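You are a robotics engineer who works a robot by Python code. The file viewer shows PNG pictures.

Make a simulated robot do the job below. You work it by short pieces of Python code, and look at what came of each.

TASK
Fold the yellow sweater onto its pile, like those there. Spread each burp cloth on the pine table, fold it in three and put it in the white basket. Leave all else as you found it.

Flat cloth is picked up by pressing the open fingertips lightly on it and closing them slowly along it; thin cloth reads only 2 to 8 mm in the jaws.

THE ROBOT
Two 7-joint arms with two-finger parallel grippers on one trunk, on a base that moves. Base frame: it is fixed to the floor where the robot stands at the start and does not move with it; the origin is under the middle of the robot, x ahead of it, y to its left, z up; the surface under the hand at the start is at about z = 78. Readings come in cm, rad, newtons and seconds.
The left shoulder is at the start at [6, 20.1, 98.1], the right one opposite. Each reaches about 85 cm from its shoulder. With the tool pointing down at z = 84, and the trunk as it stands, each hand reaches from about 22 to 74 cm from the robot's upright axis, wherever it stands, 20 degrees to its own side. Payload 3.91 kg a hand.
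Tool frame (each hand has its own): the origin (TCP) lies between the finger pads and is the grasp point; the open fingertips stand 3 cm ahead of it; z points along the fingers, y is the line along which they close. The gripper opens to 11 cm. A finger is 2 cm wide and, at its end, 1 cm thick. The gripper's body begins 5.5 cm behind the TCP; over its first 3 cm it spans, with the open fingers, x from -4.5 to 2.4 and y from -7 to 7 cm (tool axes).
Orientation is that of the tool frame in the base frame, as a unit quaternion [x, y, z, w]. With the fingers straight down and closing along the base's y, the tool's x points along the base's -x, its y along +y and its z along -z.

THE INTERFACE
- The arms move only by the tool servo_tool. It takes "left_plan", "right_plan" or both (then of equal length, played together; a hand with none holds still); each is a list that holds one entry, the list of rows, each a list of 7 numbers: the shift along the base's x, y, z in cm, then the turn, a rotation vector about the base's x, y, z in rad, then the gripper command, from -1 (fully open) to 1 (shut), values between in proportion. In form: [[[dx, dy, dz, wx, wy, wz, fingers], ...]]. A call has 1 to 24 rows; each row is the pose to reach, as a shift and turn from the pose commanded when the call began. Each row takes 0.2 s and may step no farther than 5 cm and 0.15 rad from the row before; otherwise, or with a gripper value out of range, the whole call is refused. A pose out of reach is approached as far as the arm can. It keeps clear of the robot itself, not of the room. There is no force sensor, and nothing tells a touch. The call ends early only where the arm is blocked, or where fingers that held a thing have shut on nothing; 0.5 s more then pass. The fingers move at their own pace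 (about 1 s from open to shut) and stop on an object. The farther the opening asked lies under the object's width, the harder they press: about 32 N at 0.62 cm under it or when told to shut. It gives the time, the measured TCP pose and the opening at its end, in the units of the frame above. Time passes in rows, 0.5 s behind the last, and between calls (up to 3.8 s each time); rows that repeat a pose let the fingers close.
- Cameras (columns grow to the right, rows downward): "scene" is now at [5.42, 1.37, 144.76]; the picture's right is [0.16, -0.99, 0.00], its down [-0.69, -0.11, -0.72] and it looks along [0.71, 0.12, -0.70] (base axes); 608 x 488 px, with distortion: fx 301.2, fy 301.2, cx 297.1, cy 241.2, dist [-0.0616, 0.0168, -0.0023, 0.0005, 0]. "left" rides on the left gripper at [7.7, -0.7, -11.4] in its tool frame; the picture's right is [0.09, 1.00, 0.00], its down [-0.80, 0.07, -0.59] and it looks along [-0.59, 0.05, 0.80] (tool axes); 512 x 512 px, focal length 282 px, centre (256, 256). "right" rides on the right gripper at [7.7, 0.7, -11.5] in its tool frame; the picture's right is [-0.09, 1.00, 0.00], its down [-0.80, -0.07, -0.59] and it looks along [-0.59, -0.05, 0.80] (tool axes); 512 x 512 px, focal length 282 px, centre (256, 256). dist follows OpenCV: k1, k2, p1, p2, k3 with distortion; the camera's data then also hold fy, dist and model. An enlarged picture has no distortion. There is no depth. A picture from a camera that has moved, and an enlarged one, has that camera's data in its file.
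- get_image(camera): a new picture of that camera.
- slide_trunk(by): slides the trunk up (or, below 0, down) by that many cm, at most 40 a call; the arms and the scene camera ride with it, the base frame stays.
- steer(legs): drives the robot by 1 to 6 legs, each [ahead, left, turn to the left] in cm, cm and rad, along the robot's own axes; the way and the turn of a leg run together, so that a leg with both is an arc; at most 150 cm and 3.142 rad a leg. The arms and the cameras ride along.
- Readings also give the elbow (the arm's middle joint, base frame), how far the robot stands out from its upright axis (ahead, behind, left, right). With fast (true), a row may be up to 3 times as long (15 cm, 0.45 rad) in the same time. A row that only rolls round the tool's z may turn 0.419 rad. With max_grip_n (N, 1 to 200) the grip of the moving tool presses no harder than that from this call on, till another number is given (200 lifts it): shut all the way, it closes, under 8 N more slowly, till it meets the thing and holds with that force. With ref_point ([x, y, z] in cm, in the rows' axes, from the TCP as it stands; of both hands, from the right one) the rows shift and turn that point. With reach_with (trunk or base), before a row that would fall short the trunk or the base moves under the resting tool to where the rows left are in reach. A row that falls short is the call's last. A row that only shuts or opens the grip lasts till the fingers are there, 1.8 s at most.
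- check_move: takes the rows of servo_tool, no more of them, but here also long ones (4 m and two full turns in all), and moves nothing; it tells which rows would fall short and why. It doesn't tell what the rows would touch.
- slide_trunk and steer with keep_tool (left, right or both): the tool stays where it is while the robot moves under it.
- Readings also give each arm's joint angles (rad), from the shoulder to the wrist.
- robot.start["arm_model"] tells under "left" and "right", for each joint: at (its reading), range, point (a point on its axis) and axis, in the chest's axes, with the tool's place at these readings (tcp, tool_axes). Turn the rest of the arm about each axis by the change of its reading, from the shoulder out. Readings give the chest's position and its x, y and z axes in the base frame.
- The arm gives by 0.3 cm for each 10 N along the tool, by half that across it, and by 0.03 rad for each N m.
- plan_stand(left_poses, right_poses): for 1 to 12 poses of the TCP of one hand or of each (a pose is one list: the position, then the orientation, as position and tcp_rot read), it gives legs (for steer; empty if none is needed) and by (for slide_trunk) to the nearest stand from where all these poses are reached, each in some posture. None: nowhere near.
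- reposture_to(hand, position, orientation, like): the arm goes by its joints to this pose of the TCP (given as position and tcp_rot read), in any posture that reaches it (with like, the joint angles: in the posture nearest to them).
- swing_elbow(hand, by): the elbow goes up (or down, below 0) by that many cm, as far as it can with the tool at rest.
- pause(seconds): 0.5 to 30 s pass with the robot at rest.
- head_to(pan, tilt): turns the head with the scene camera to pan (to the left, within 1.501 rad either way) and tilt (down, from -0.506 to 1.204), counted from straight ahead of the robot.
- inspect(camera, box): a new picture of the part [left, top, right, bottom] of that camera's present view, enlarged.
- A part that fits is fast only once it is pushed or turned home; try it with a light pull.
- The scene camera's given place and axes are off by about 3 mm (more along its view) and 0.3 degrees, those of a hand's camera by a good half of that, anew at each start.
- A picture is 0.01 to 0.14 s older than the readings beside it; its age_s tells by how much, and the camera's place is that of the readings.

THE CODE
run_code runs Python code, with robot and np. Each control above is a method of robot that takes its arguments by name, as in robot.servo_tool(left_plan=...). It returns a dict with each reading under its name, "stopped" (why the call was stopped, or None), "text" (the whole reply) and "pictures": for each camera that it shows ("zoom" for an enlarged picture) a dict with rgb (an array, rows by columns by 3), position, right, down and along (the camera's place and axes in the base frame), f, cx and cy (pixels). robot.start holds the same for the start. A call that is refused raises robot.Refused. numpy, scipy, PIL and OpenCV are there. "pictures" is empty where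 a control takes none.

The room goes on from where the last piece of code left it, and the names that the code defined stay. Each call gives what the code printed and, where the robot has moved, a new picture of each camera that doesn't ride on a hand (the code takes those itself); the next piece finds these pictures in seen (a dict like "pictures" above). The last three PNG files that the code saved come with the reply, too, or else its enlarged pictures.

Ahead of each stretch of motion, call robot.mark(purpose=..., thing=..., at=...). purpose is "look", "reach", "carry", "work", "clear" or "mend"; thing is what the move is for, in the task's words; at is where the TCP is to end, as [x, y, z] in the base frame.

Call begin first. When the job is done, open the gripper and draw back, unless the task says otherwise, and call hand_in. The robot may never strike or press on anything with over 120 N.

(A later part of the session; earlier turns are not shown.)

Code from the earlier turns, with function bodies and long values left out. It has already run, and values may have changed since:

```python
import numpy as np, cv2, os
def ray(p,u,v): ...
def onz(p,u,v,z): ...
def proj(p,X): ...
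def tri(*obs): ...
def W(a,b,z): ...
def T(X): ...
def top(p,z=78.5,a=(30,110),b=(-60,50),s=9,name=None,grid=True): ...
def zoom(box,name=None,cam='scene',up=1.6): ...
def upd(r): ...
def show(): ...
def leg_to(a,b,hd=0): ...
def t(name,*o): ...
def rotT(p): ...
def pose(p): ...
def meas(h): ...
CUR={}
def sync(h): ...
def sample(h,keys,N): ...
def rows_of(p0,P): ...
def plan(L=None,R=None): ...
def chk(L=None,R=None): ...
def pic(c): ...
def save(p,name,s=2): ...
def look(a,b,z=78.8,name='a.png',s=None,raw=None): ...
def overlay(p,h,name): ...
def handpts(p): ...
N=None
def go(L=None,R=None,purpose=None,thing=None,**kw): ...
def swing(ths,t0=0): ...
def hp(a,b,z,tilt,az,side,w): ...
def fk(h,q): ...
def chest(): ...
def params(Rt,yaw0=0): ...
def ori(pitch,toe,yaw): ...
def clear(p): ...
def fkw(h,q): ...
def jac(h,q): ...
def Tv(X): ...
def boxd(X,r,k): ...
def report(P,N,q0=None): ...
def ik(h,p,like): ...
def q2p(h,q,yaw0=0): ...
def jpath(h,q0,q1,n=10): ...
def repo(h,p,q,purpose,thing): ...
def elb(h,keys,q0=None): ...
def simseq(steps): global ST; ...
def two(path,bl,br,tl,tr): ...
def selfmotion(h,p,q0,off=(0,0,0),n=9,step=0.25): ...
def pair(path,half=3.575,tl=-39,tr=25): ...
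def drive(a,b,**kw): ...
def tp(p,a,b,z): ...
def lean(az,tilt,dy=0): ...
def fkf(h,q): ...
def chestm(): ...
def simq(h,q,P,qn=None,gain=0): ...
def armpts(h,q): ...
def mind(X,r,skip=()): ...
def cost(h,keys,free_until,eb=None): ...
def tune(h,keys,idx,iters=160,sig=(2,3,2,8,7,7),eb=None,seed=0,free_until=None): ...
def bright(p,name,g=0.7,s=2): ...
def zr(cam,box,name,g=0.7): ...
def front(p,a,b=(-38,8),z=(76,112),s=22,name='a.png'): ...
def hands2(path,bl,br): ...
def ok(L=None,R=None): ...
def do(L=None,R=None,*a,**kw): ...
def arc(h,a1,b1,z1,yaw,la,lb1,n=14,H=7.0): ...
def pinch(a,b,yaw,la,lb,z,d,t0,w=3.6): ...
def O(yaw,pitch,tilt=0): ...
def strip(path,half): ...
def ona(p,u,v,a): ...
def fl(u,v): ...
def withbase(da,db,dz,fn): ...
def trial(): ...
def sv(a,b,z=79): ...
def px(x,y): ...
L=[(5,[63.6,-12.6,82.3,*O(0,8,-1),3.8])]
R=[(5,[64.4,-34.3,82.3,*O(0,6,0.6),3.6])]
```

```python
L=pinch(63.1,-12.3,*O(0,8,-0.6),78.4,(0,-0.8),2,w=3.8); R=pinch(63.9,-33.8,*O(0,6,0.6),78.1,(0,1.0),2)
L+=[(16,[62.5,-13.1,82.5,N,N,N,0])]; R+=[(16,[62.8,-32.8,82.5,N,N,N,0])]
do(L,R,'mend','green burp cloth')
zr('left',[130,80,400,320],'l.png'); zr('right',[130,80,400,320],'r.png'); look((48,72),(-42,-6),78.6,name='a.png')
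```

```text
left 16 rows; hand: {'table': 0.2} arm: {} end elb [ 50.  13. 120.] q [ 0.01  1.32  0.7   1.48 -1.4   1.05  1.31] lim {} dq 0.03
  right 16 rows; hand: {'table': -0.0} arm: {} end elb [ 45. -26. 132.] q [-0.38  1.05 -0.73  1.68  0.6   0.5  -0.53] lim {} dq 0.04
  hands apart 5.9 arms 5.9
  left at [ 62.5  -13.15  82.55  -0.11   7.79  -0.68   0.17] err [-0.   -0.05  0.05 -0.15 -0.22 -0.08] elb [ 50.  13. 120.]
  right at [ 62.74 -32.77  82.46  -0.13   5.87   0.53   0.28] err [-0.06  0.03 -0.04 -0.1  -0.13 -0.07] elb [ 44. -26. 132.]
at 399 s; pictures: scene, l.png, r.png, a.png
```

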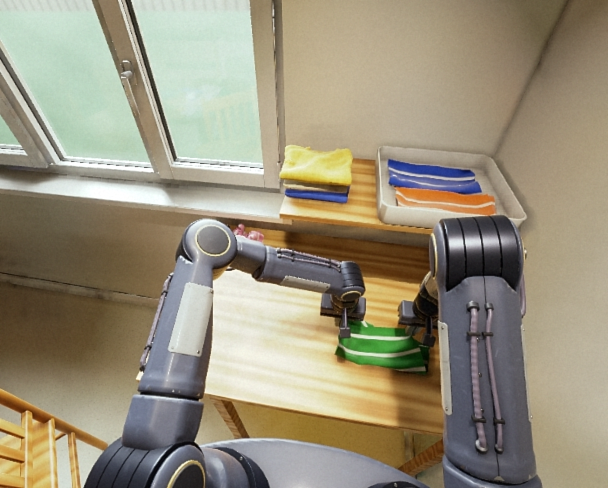

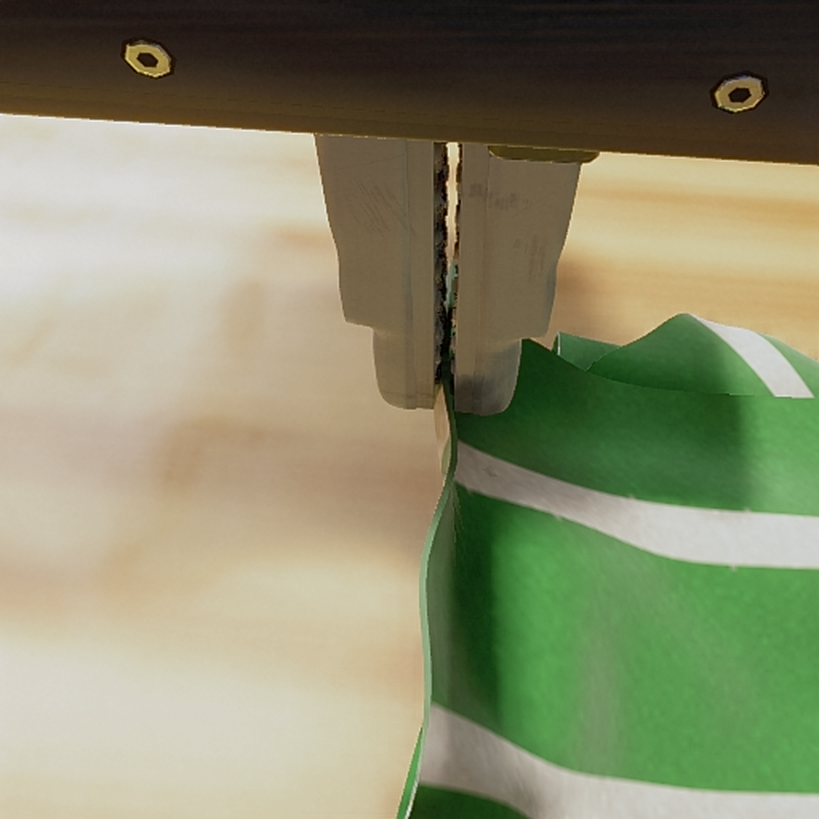

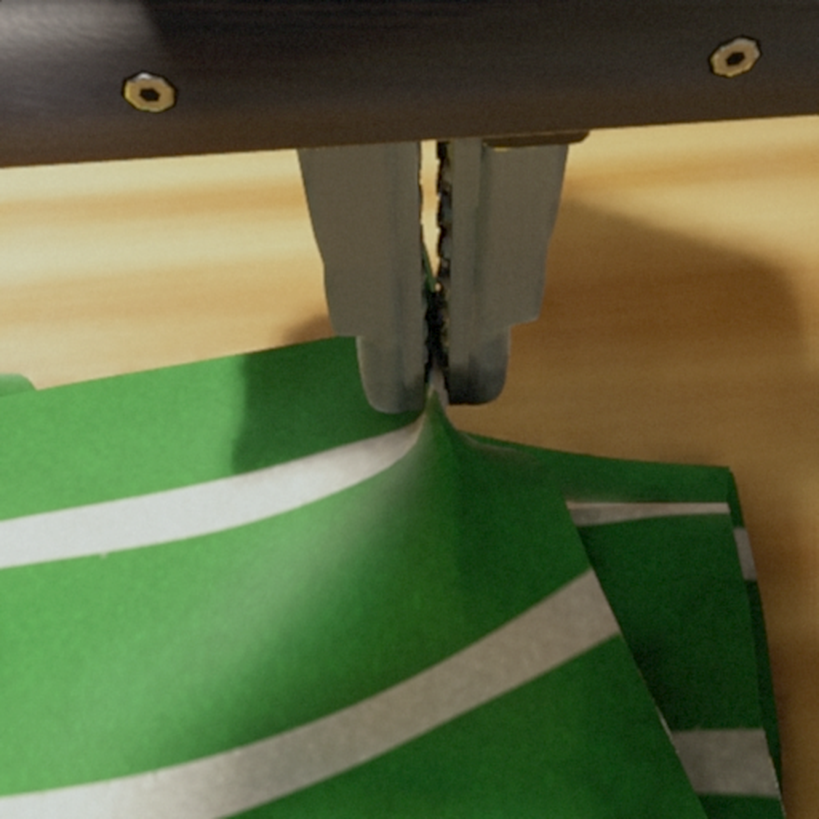

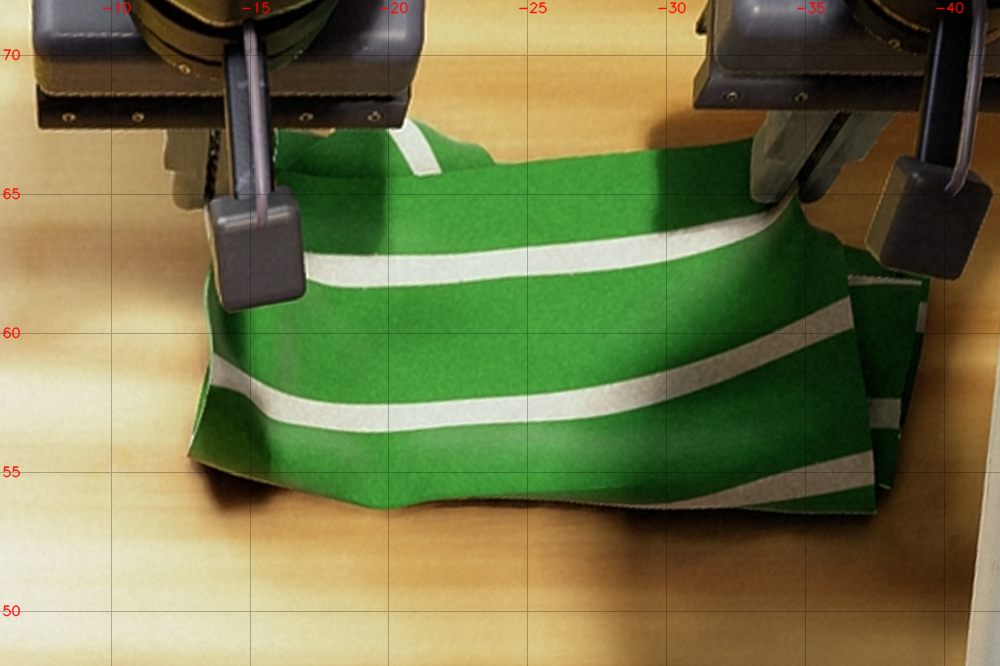

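```python
L=[(5,[59,-12.5,92,*O(0,8,-2),0]),(11,[64,-11.5,106,*O(0,14,-4),0]),(16,[68.5,-11,116.5,*O(0,22,-6),0])]
R=[(5,[59,-32.4,92,*O(0,6,1),0]),(11,[64,-31.5,106,*O(0,12,1),0]),(16,[68.5,-31,116.5,*O(0,20,1),0])]
do(L,R,'mend','green burp cloth')
pl=zr('left',[0,0,511,400],'l.png'); pr=zr('right',[0,0,511,400],'r.png'); ps=zoom([290,170,490,360],'a.png')
```

```text
left 16 rows; hand: {} arm: {} end elb [ 42.  17. 134.] q [-0.04  0.83  1.    1.23 -1.14  1.4   1.  ] lim {} dq 0.05
  right 16 rows; hand: {} arm: {} end elb [ 30. -26. 143.] q [-0.87  0.62 -1.14  1.37  0.31  1.08 -0.22] lim {} dq 0.06
  hands apart 6.0 arms 6.0
  left at [ 68.53 -10.99 116.46   1.    21.94  -5.57   0.17] err [ 0.03  0.01 -0.04 -0.17 -0.1   0.14] elb [ 42.  17. 134.]
  right at [ 68.49 -30.88 116.45  -0.14  19.95   1.14   0.28] err [-0.01  0.12 -0.05  0.03 -0.05  0.18] elb [ 30. -25. 143.]
at 405 s; pictures: scene, l.png, r.png, a.png
```

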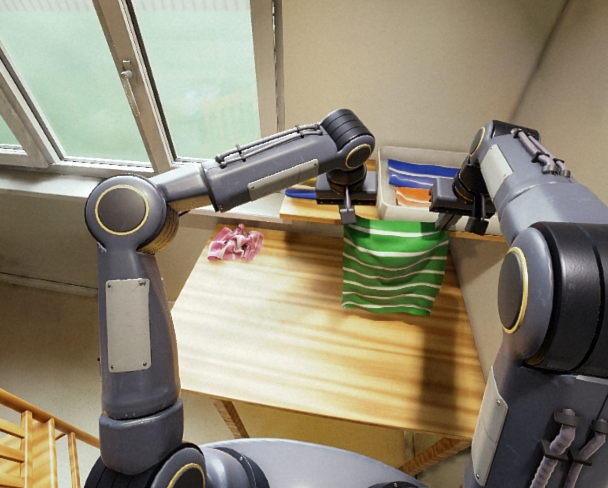

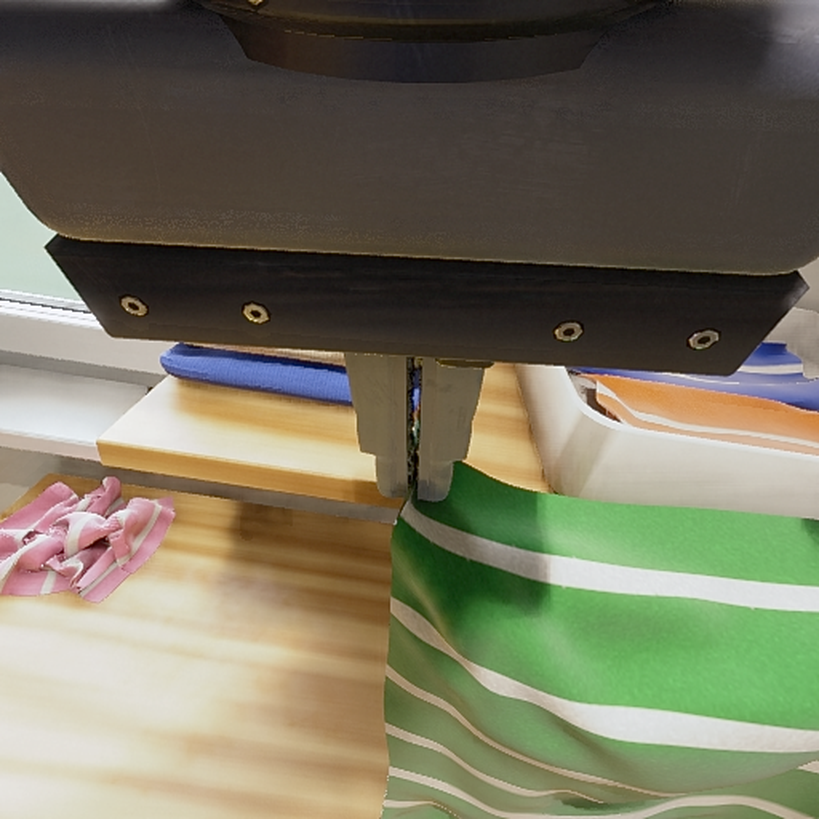

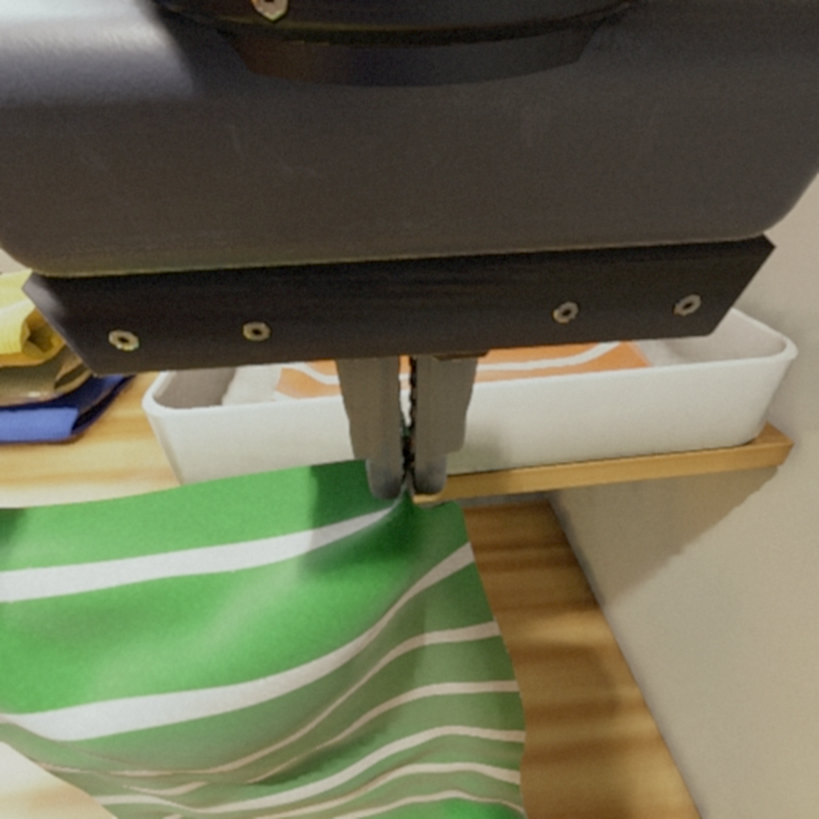

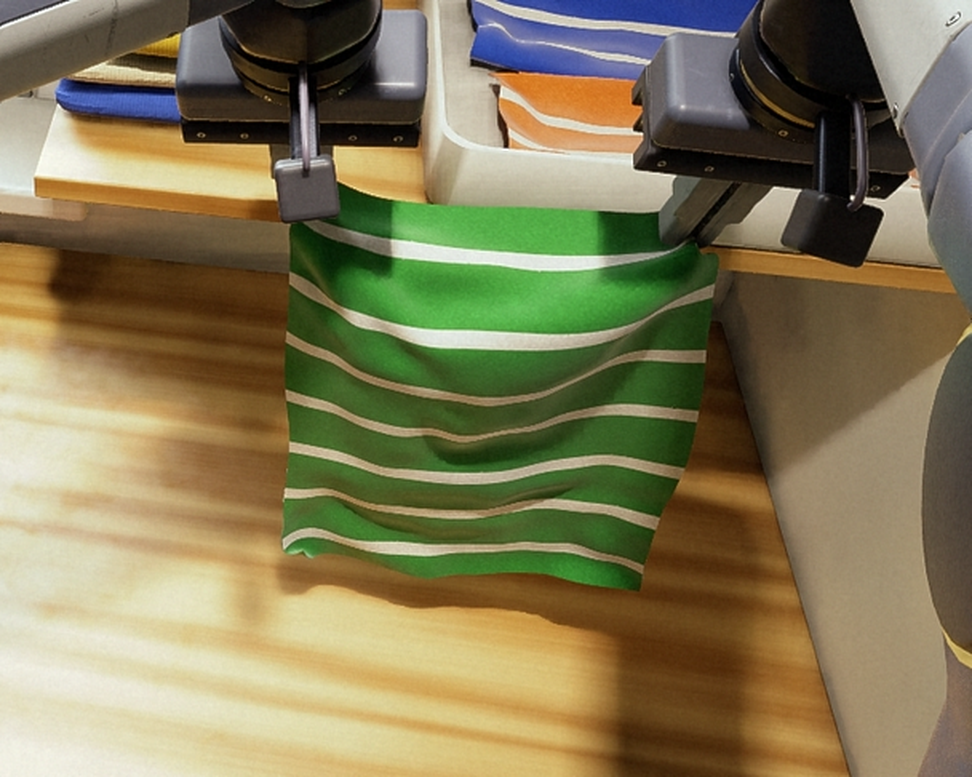

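```python
path=[(3,68,111.5,20),(7,61,104,14),(11,53,95.5,6),(15,45.5,88.8,0),(17,43.2,86.0,-3),(20,46,84.2,-3),(23,50,81.9,-4),(26,53,79.4,-5)]
L=[(t_,[a,-10.8,z,*O(0,p+1,-3),0]) for t_,a,z,p in path]; R=[(t_,[a,-31.1,z,*O(0,p,2),0]) for t_,a,z,p in path]
do(L,R,'mend','green burp cloth')
pl=zr('left',[0,0,511,400],'l.png'); pr=zr('right',[0,0,511,400],'r.png'); look((39,72),(-40,-4),78.4,name='a.png')
```

```text
left 26 rows; hand: {'table': 1.3} arm: {} end elb [ 50.  17. 119.] q [ 0.12  1.31  0.68  1.69 -1.31  0.99  1.34] lim {} dq 0.08
  right 26 rows; hand: {'table': 1.3} arm: {} end elb [ 45. -26. 132.] q [-0.38  1.05 -0.67  1.86  0.56  0.49 -0.52] lim {} dq 0.08
  hands apart 6.9 arms 6.9
  left at [ 53.13 -10.78  79.39  -0.15  -4.02  -2.88   0.17] err [ 0.13  0.02 -0.01 -0.04 -0.01  0.11] elb [ 50.  17. 119.]
  right at [ 52.97 -31.1   79.33  -0.02  -5.05   1.9    0.28] err [-0.03  0.   -0.07 -0.1  -0.05 -0.1 ] elb [ 45. -26. 132.]
at 412 s; pictures: scene, l.png, r.png, a.png
```

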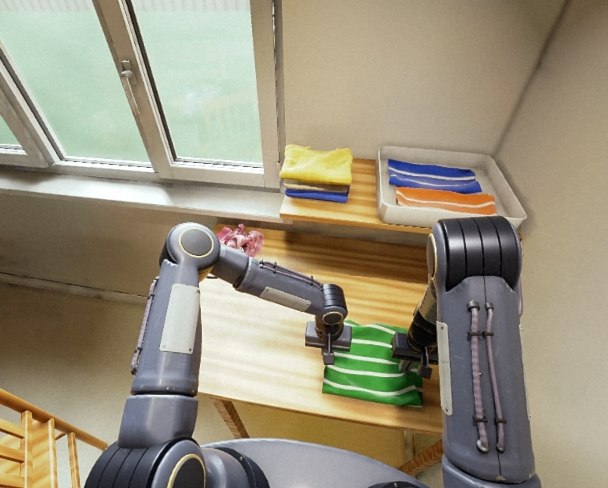

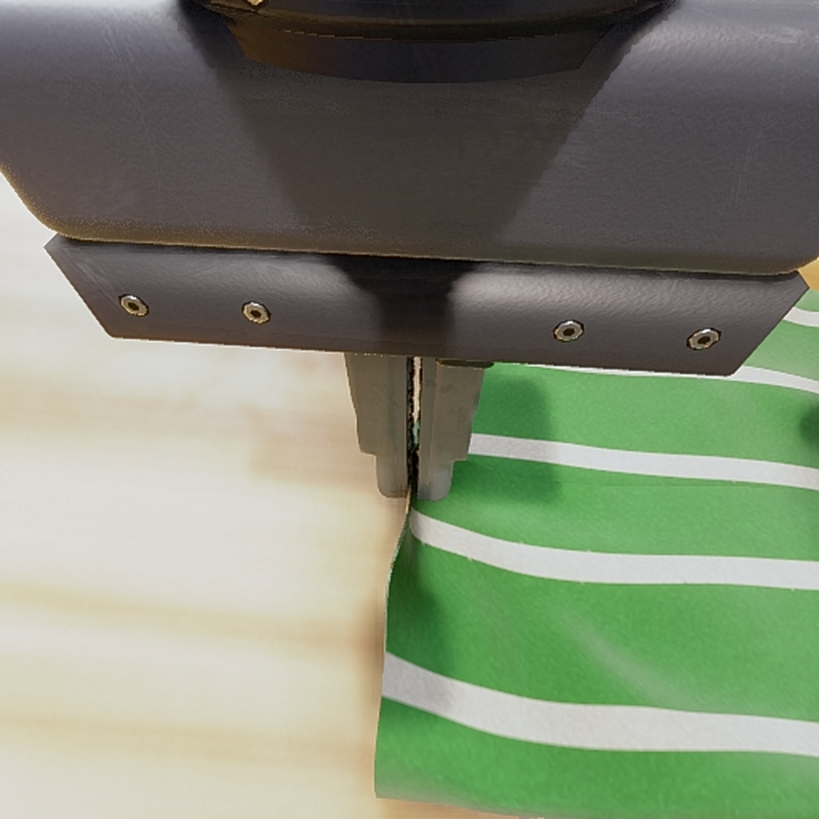

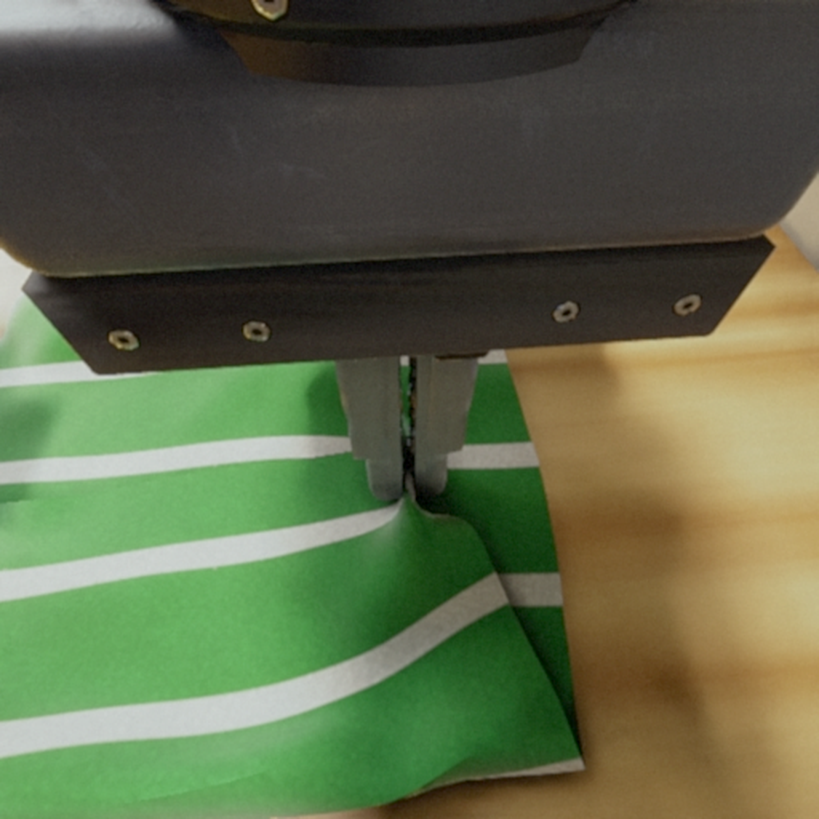

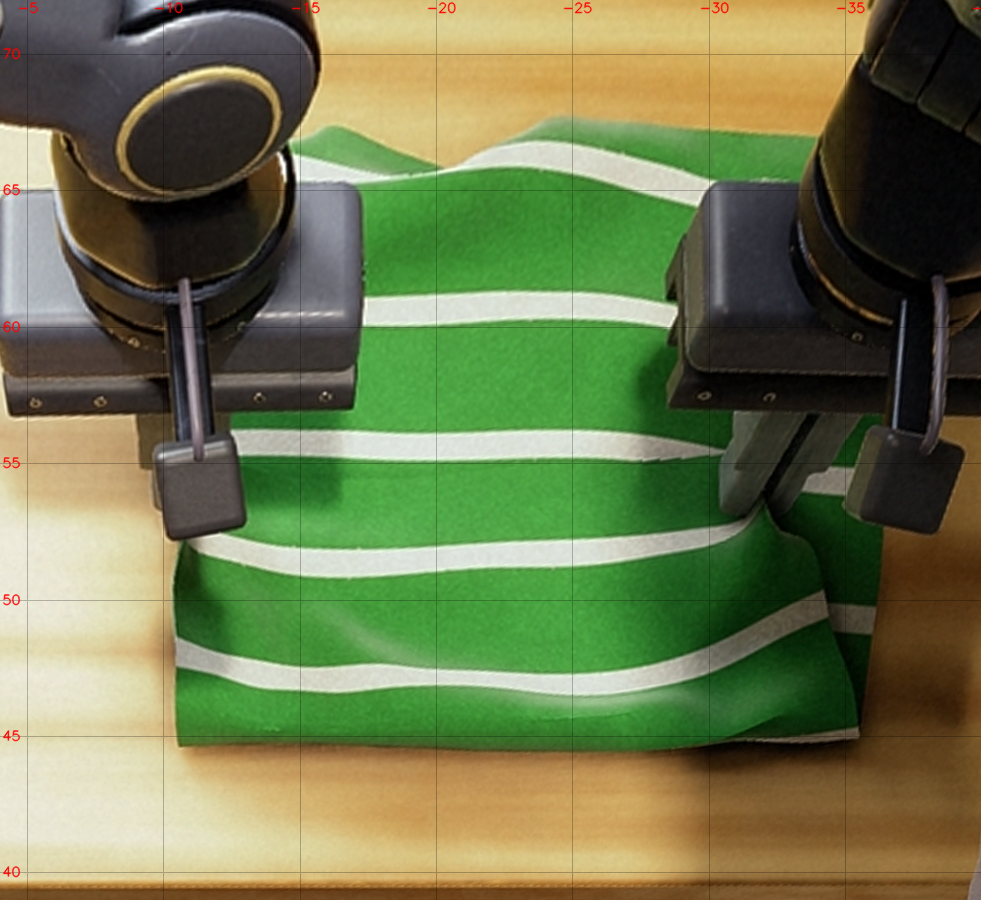

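```python
L=[(2,[53.1,-10.3,79.3,*O(0,-3,-2),2.3]),(5,[53.3,-7.5,79.3,*O(0,-2,-1),2.3]),(8,[55,-7.5,83,*O(-12,2,0),3.2]),(20,[65.8,-13,82,*O(-88,8,0.6),3.6])]
R=[(2,[53.1,-31.6,79.3,*O(0,-4,2),2.3]),(5,[53.4,-35.6,79.2,*O(0,-3,1),2.3]),(8,[55,-36,83,*O(-12,0,0),3.2]),(20,[65.8,-34.6,82,*O(-88,4,0.6),3.6])]
F=lambda a,bl,br,z,tl:([(8,[a,bl,z,*O(-88,8,tl),0])],[(8,[a,br,z,*O(-88,4,tl),0])])
simseq([('go',L,R),('go',*F(65,-13,-34.6,78.1,0.6)),('go',*F(47.5,-13,-34.6,79.4,-12)),('go',[(14,[50,-12.5,82,*O(0,4,-6),5])],[(14,[50,-34.5,82,*O(0,2,6),5])])])
print(O(-88,8,0.6),O(-88,8,-12))
```

```text
left 20 rows; hand: {'shelf': 3.6, 'table': 1.2} arm: {} end elb [ 51.  16. 115.] q [ 0.14  1.44  0.87  1.27 -1.32  1.13 -0.51] lim {} dq 0.17
  right 20 rows; hand: {'shelf': 3.5, 'table': 1.1} arm: {} end elb [ 46. -18. 125.] q [-0.51  1.35 -1.1   1.46  0.91  0.85  0.9 ] lim {} dq 0.13
  hands apart 6.6 arms 6.6
   -> ok
  left 8 rows; hand: {'shelf': 3.9, 'table': -0.0} arm: {} end elb [ 51.  16. 113.] q [ 0.15  1.5   0.83  1.27 -1.37  1.07 -0.49] lim {} dq 0.01
  right 8 rows; hand: {'shelf': 3.7, 'table': 0.0} arm: {} end elb [ 47. -18. 123.] q [-0.47  1.4  -1.05  1.46  0.96  0.78  0.87] lim {} dq 0.01
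  hands apart 6.6 arms 6.6
   -> ok
  left 8 rows; hand: {'table': 0.1} arm: {} end elb [ 50.  19. 115.] q [ 0.22  1.41  0.83  1.77 -1.33  1.04 -0.14] lim {} dq 0.08
  right 8 rows; hand: {'table': 0.1} arm: {} end elb [ 44. -16. 127.] q [-0.6   1.28 -1.02  1.96  0.94  0.69  0.69] lim {} dq 0.08
  hands apart 6.6 arms 6.6
   -> ok
  left 14 rows; hand: {'table': 1.2} arm: {} end elb [ 49.  16. 122.] q [ 0.07  1.22  0.69  1.91 -1.52  0.9   1.66] lim {} dq 0.16
  right 14 rows; hand: {'table': 1.2} arm: {} end elb [ 42. -34. 135.] q [-0.17  0.81 -0.54  2.08  0.56  0.29 -0.74] lim {} dq 0.13
  hands apart 6.4 arms 6.4
   -> ok
[np.float64(-88.0419564687121), np.float64(0.8749336813884524), np.float64(-7.974468484218078)] [np.float64(-87.15781257249405), np.float64(-11.63296005621133), np.float64(-8.469622055283956)]
at 412 s; pictures: none, as the robot has not moved
```

```python
do(L,R,'mend','green burp cloth')
look((39,72),(-40,-4),78.4,name='a.png'); top(pic('left'),78.3,(56,74),(-24,-4),40,'b.png'); top(pic('right'),78.3,(56,74),(-44,-22),40,'c.png');
```

```text
left 20 rows; hand: {'shelf': 3.6, 'table': 1.2} arm: {} end elb [ 51.  16. 115.] q [ 0.14  1.44  0.87  1.27 -1.32  1.13 -0.51] lim {} dq 0.17
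  right 20 rows; hand: {'shelf': 3.5, 'table': 1.1} arm: {} end elb [ 46. -18. 125.] q [-0.51  1.35 -1.1   1.46  0.91  0.85  0.9 ] lim {} dq 0.13
  hands apart 6.6 arms 6.6
  left at [ 65.88 -12.99  82.01 -88.     0.69  -8.02   3.46] err [ 0.08  0.01  0.01  0.05 -0.18 -0.05] elb [ 50.  16. 115.]
  right at [ 65.79 -34.52  82.   -88.21   0.57  -3.75   3.57] err [-0.01  0.08 -0.   -0.19 -0.16  0.23] elb [ 46. -18. 125.]
at 416 s; pictures: scene, a.png, b.png, c.png
```

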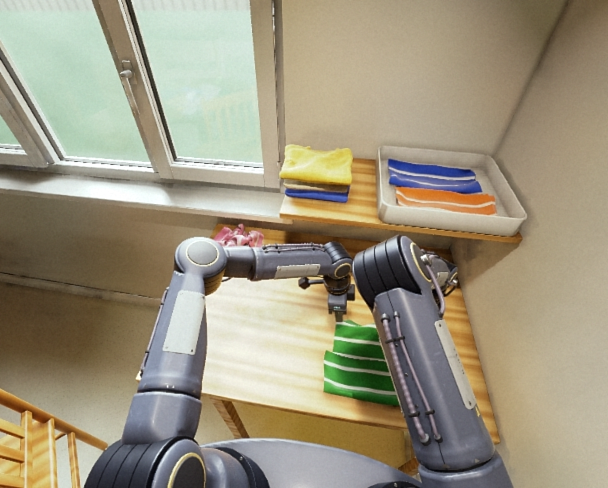

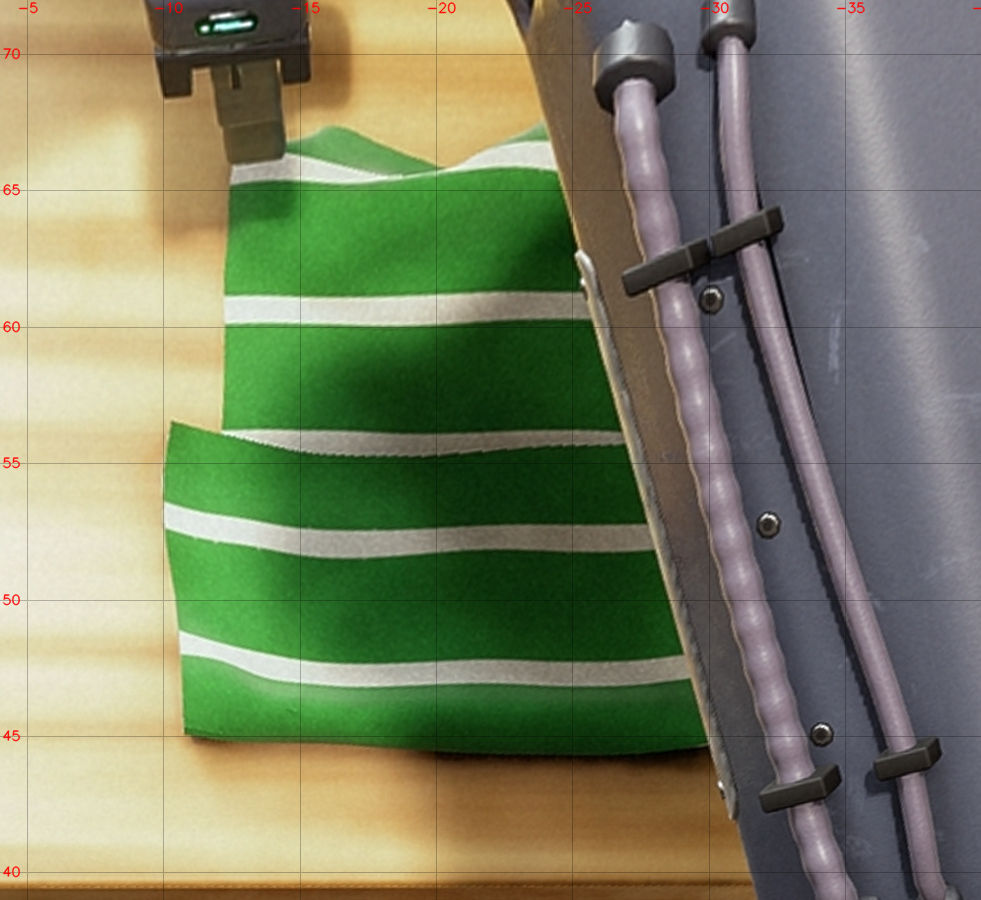

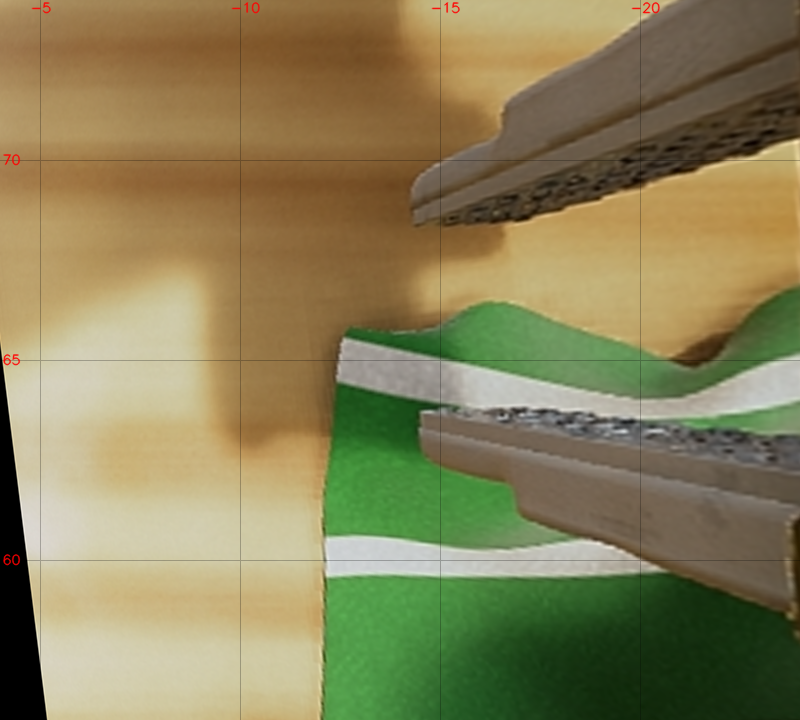

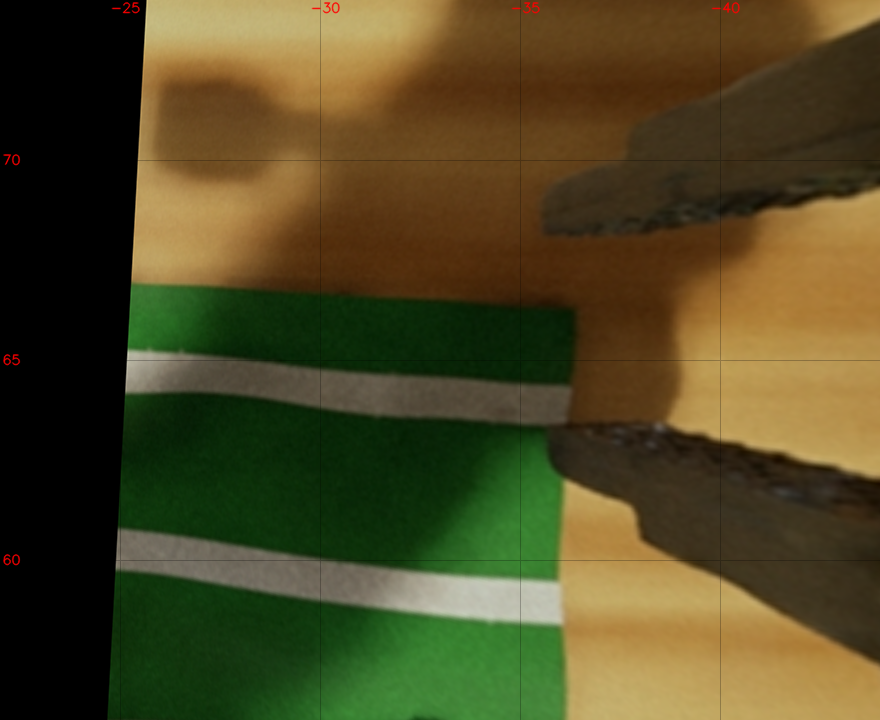

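```python
L=pinch(64.9,-14.2,*O(-88,6,0.5),78.15,(-1.2,0),2); R=pinch(65.35,-34.6,*O(-88,3,0.5),78.02,(-1.2,0),2)
do(L,R,'mend','green burp cloth')
look((39,72),(-40,-4),78.4,name='a.png'); zr('left',[150,110,350,310],'l.png'); zr('right',[150,110,350,310],'r.png');
```

```text
left 12 rows; hand: {'table': 0.0} arm: {} end elb [ 51.  14. 113.] q [ 0.11  1.5   0.82  1.29 -1.38  1.09 -0.43] lim {} dq 0.03
  right 12 rows; hand: {'table': -0.1} arm: {} end elb [ 47. -18. 123.] q [-0.46  1.38 -1.04  1.5   0.97  0.76  0.83] lim {} dq 0.02
  hands apart 5.3 arms 5.3
  left at [ 63.75 -14.22  78.29 -87.86   0.6   -6.2    0.35] err [ 0.05 -0.02  0.14  0.16 -0.11 -0.22] elb [ 51.  14. 113.]
  right at [ 64.26 -34.53  78.16 -88.12   1.02  -2.83   0.21] err [ 0.11  0.07  0.14 -0.1   0.42  0.15] elb [ 47. -18. 123.]
at 421 s; pictures: scene, a.png, l.png, r.png
```

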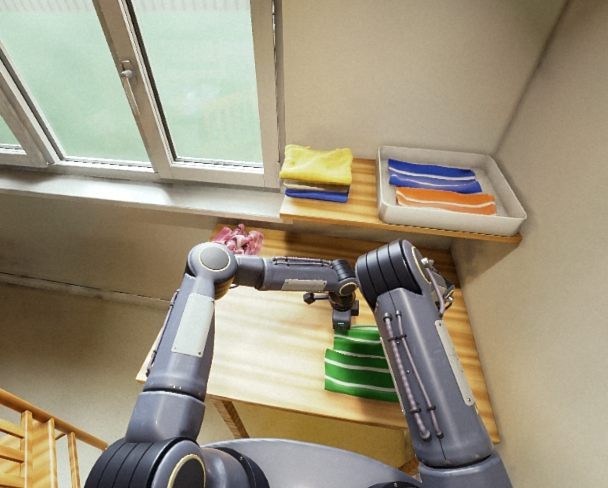

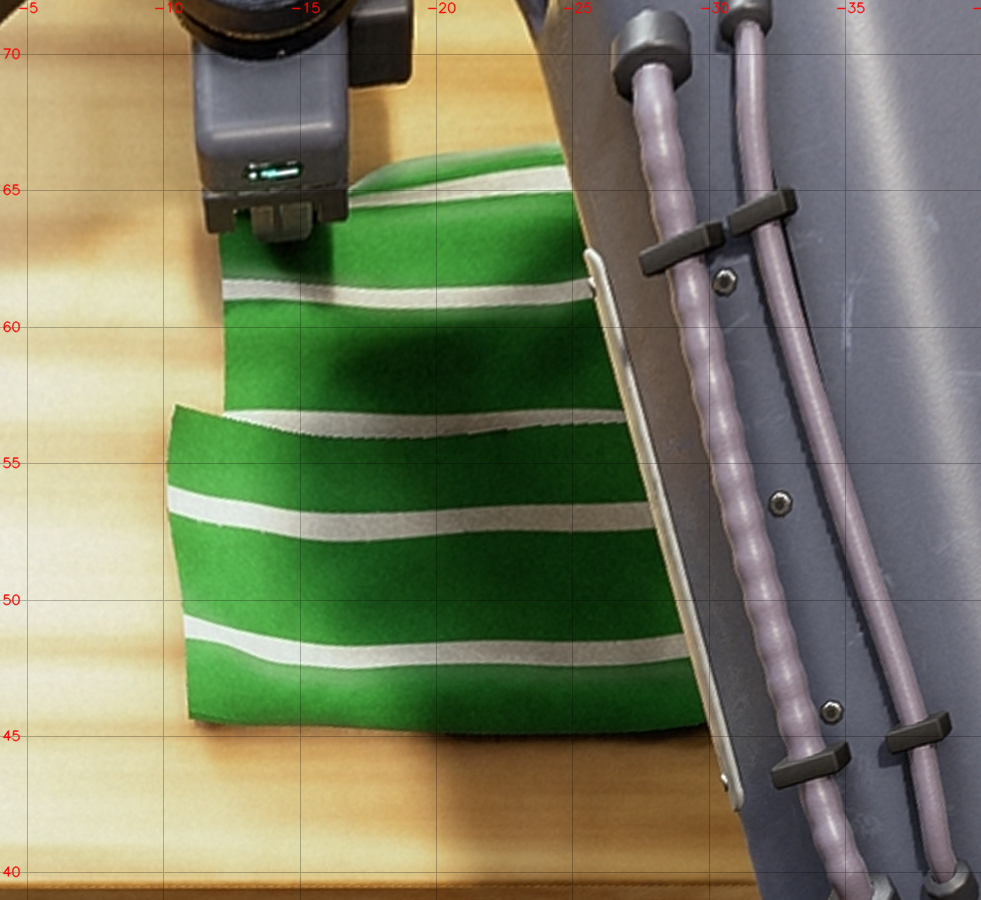

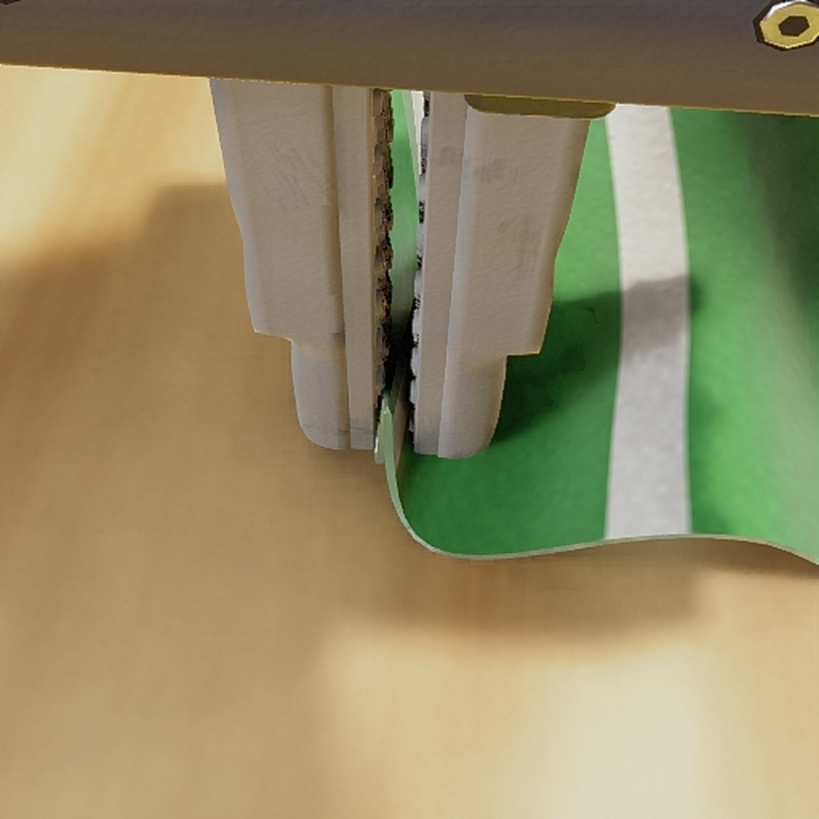

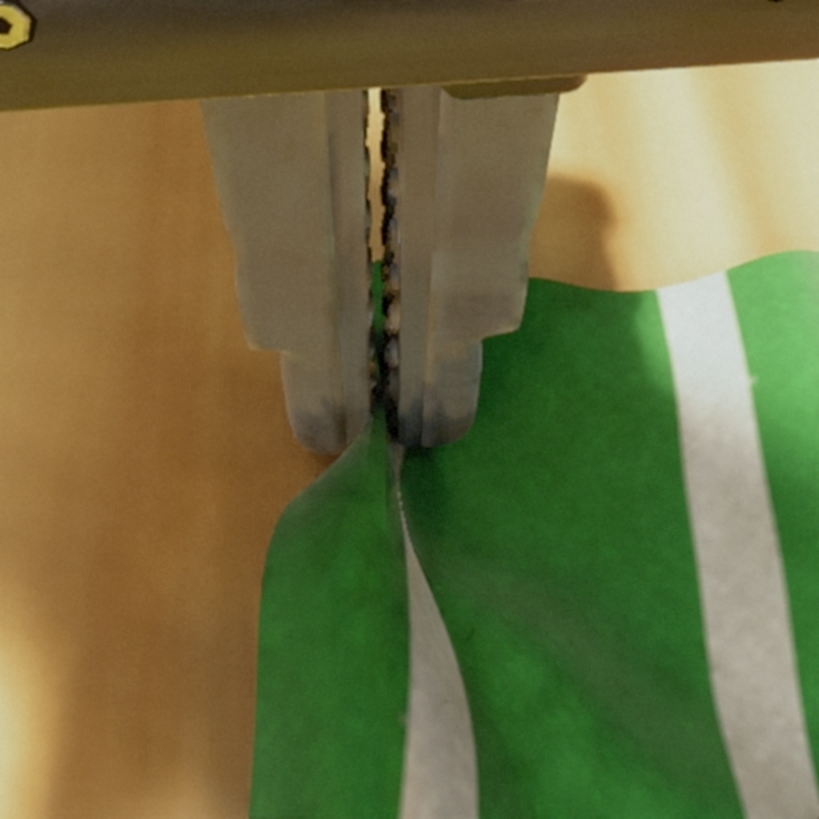

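```python
def arc2(h,a1,b1,z1,ori,n=14,H=4.0):
    p0=CUR[h]; K=[]
    for u,s,hh in((0.2,0.10,0.5),(0.4,0.33,0.92),(0.6,0.62,0.95),(0.8,0.88,0.55),(1,1,0)):
        K.append((u*n,[p0[0]+(a1-p0[0])*s,p0[1]+(b1-p0[1])*s,p0[2]+(z1-p0[2])*s+H*hh,*(p0[3:6]+(np.array(ori)-p0[3:6])*u),0]))
    return K
L=arc2('left',49.7,-13.6,79.5,O(-88,6,12),H=3.8); R=arc2('right',48.6,-34.0,79.5,O(-88,3,12),H=3.8)
do(L,R,'mend','green burp cloth')
look((39,62),(-40,-4),78.6,name='a.png'); top(pic('left'),78.6,(40,62),(-24,-4),40,'b.png'); top(pic('right'),78.6,(40,62),(-44,-22),40,'c.png');
```

```text
left 14 rows; hand: {'table': 0.6} arm: {} end elb [ 50.  15. 119.] q [ 0.06  1.34  0.7   1.97 -1.86  0.99  0.38] lim {} dq 0.08
  right 14 rows; hand: {'table': 0.6} arm: {} end elb [ 44. -20. 131.] q [-0.54  1.14 -0.88  2.25  2.15  0.43 -0.51] lim {} dq 0.46
  hands apart 5.0 arms 5.0
  left at [ 49.76 -13.63  79.57 -88.91  11.91  -5.8    0.32] err [ 0.06 -0.03  0.07 -0.28 -0.25 -0.18] elb [ 50.  15. 119.]
  right at [ 48.64 -33.94  79.47 -88.43  12.09  -2.74   0.21] err [ 0.04  0.06 -0.03 -0.11  0.   -0.14] elb [ 44. -20. 131.]
at 425 s; pictures: scene, a.png, b.png, c.png
```

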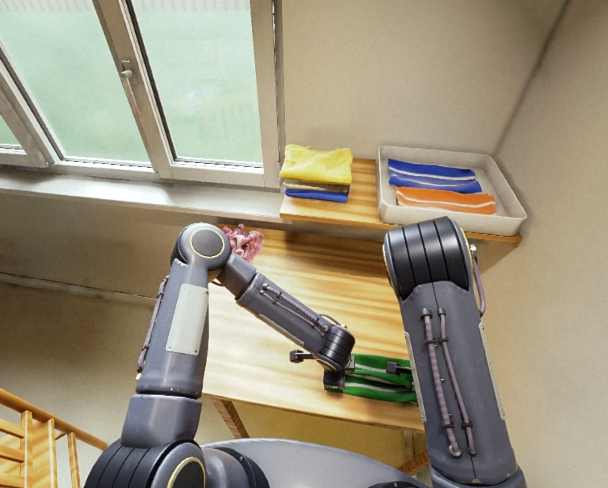

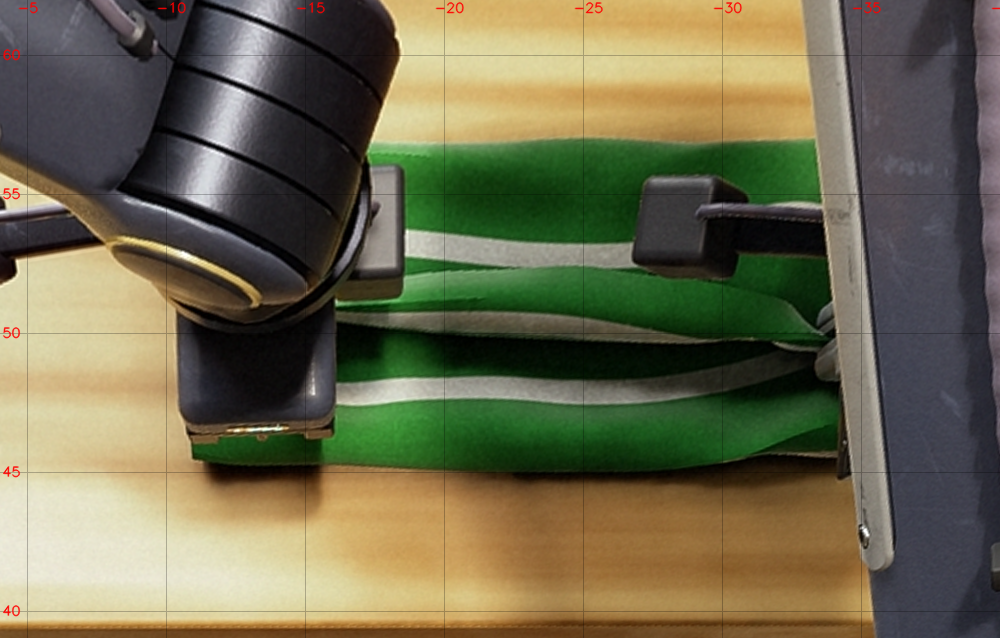

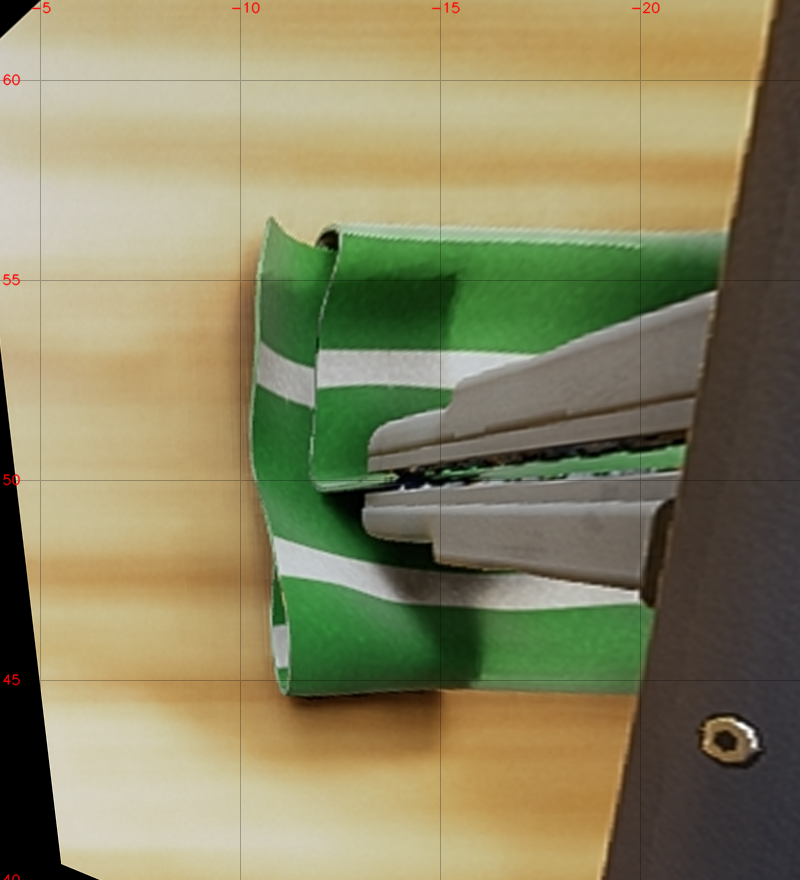

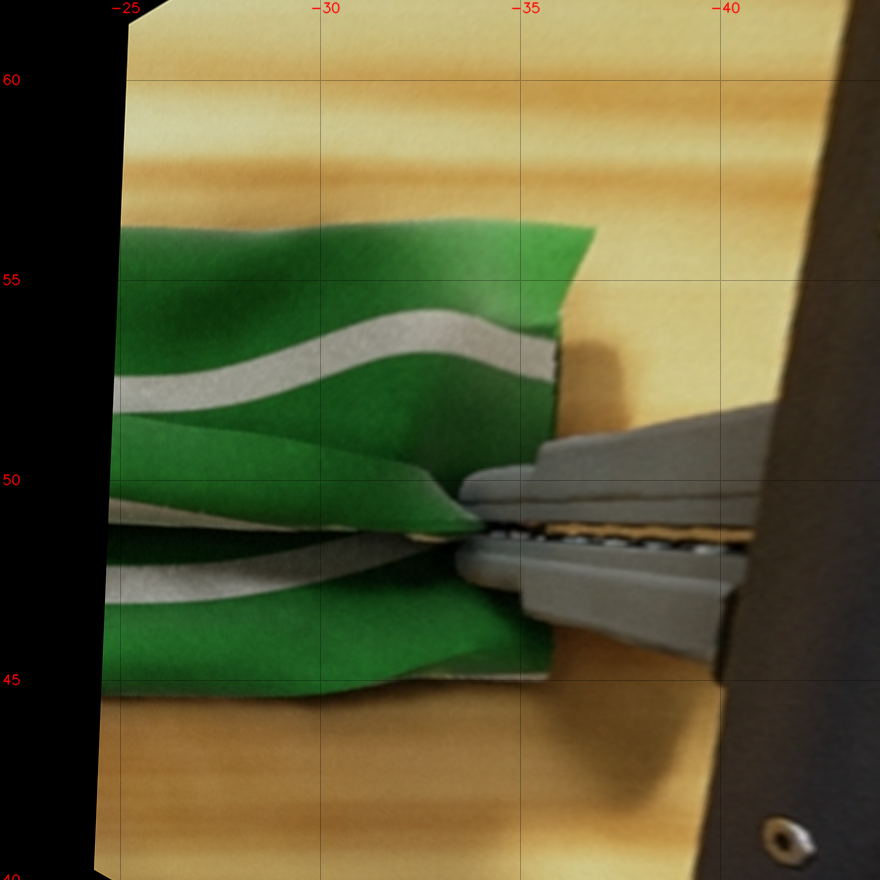

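```python
L=[(5,[49.0,-13.5,79.9,*O(-88,6,30),0]),(7,[48.4,-13.5,80.0,*O(-88,6,27),2.3]),(12,[43.8,-13.5,79.4,*O(-88,6,5),2.3]),(15,[44.5,-13,83,*O(-80,6,0),3.2])]
R=[(5,[48.0,-34.1,79.9,*O(-88,3,30),0]),(7,[47.4,-34.1,80.0,*O(-88,3,27),2.3]),(12,[43.2,-34.1,79.4,*O(-88,3,5),2.3]),(15,[44,-34.5,83,*O(-80,3,0),3.2])]
L2=[(12,[50.4,-12.6,83,*O(0,3,-5),6])]; R2=[(12,[50.4,-33.8,83,*O(0,2,5),6])]
simseq([('go',L,R),('go',L2,R2)]); P=chk(L,R)
for h in P:
    print(h,min((handpts(p)[0][:,0]-handpts(p)[1]).min() for p in P[h]))
```

```text
left 15 rows; hand: {'table': 0.9} arm: {} end elb [ 49.  17. 120.] q [ 0.11  1.27  0.82  2.03 -1.56  1.02  0.39] lim {} dq 0.12
  right 15 rows; hand: {'table': 1.0} arm: {} end elb [ 41. -20. 134.] q [-0.64  1.03 -0.99  2.28  1.34  0.41  0.07] lim {5: 0.14} dq 0.38
  hands apart 5.1 arms 5.1
   -> ok
  left 12 rows; hand: {} arm: {} end elb [ 49.  17. 120.] q [ 0.12  1.26  0.8   1.88 -1.51  1.02  1.61] lim {} dq 0.12
  right 12 rows; hand: {} arm: {} end elb [ 42. -28. 136.] q [-0.39  0.89 -0.78  2.07  0.9   0.41 -0.98] lim {} dq 0.11
  hands apart 6.1 arms 6.1
   -> ok
  left 15 rows; hand: {'table': 0.9} arm: {} end elb [ 49.  17. 120.] q [ 0.11  1.27  0.82  2.03 -1.56  1.02  0.39] lim {} dq 0.12
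  right 15 rows; hand: {'table': 1.0} arm: {} end elb [ 41. -20. 134.] q [-0.64  1.03 -0.99  2.28  1.34  0.41  0.07] lim {5: 0.14} dq 0.38
  hands apart 5.1 arms 5.1
every row is in reach
left 31.435758538944224
right 30.430328245398098
at 425 s; pictures: scene
```

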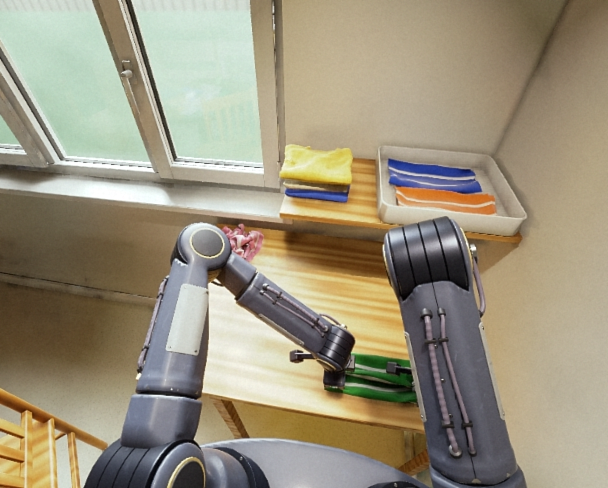

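```python
R=[(5,[48.0,-34.1,79.9,*O(-88,3,27),0]),(7,[47.4,-34.1,80.0,*O(-88,3,25),2.3]),(13,[43.2,-34.1,79.4,*O(-88,3,5),2.3]),(16,[44,-34.5,83,*O(-80,3,0),3.2]),(28,[50.4,-34.3,83.5,*O(0,2,5),6])]
L=[(5,[49.0,-13.5,79.9,*O(-88,6,30),0]),(7,[48.4,-13.5,80.0,*O(-88,6,27),2.3]),(13,[43.8,-13.5,79.4,*O(-88,6,5),2.3]),(16,[44.5,-13,83,*O(-80,6,0),3.2]),(28,[50.4,-12.4,83.5,*O(0,3,-5),6])]
do(L,R,'mend','green burp cloth')
look((39,62),(-40,-4),78.6,name='a.png'); zr('left',[60,0,511,400],'l.png'); zr('right',[0,0,450,400],'r.png');
```

```text
left 28 rows; hand: {'table': 0.9} arm: {} end elb [ 49.  18. 121.] q [ 0.12  1.25  0.8   1.89 -1.49  1.02  1.6 ] lim {} dq 0.13
  right 28 rows; hand: {'table': 1.0} arm: {} end elb [ 41. -32. 137.] q [-0.26  0.79 -0.61  2.07  0.53  0.33 -0.68] lim {} dq 0.66
  hands apart 5.1 arms 5.1
  left at [ 50.41 -12.41  83.45  -0.02   2.89  -4.83   6.09] err [ 0.01 -0.01 -0.05 -0.15 -0.12  0.17] elb [ 49.  18. 121.]
  right at [ 50.38 -34.2   83.42  -0.26   1.79   5.06   6.09] err [-0.02  0.1  -0.08 -0.17 -0.21  0.07] elb [ 41. -31. 136.]
at 433 s; pictures: scene, a.png, l.png, r.png
```

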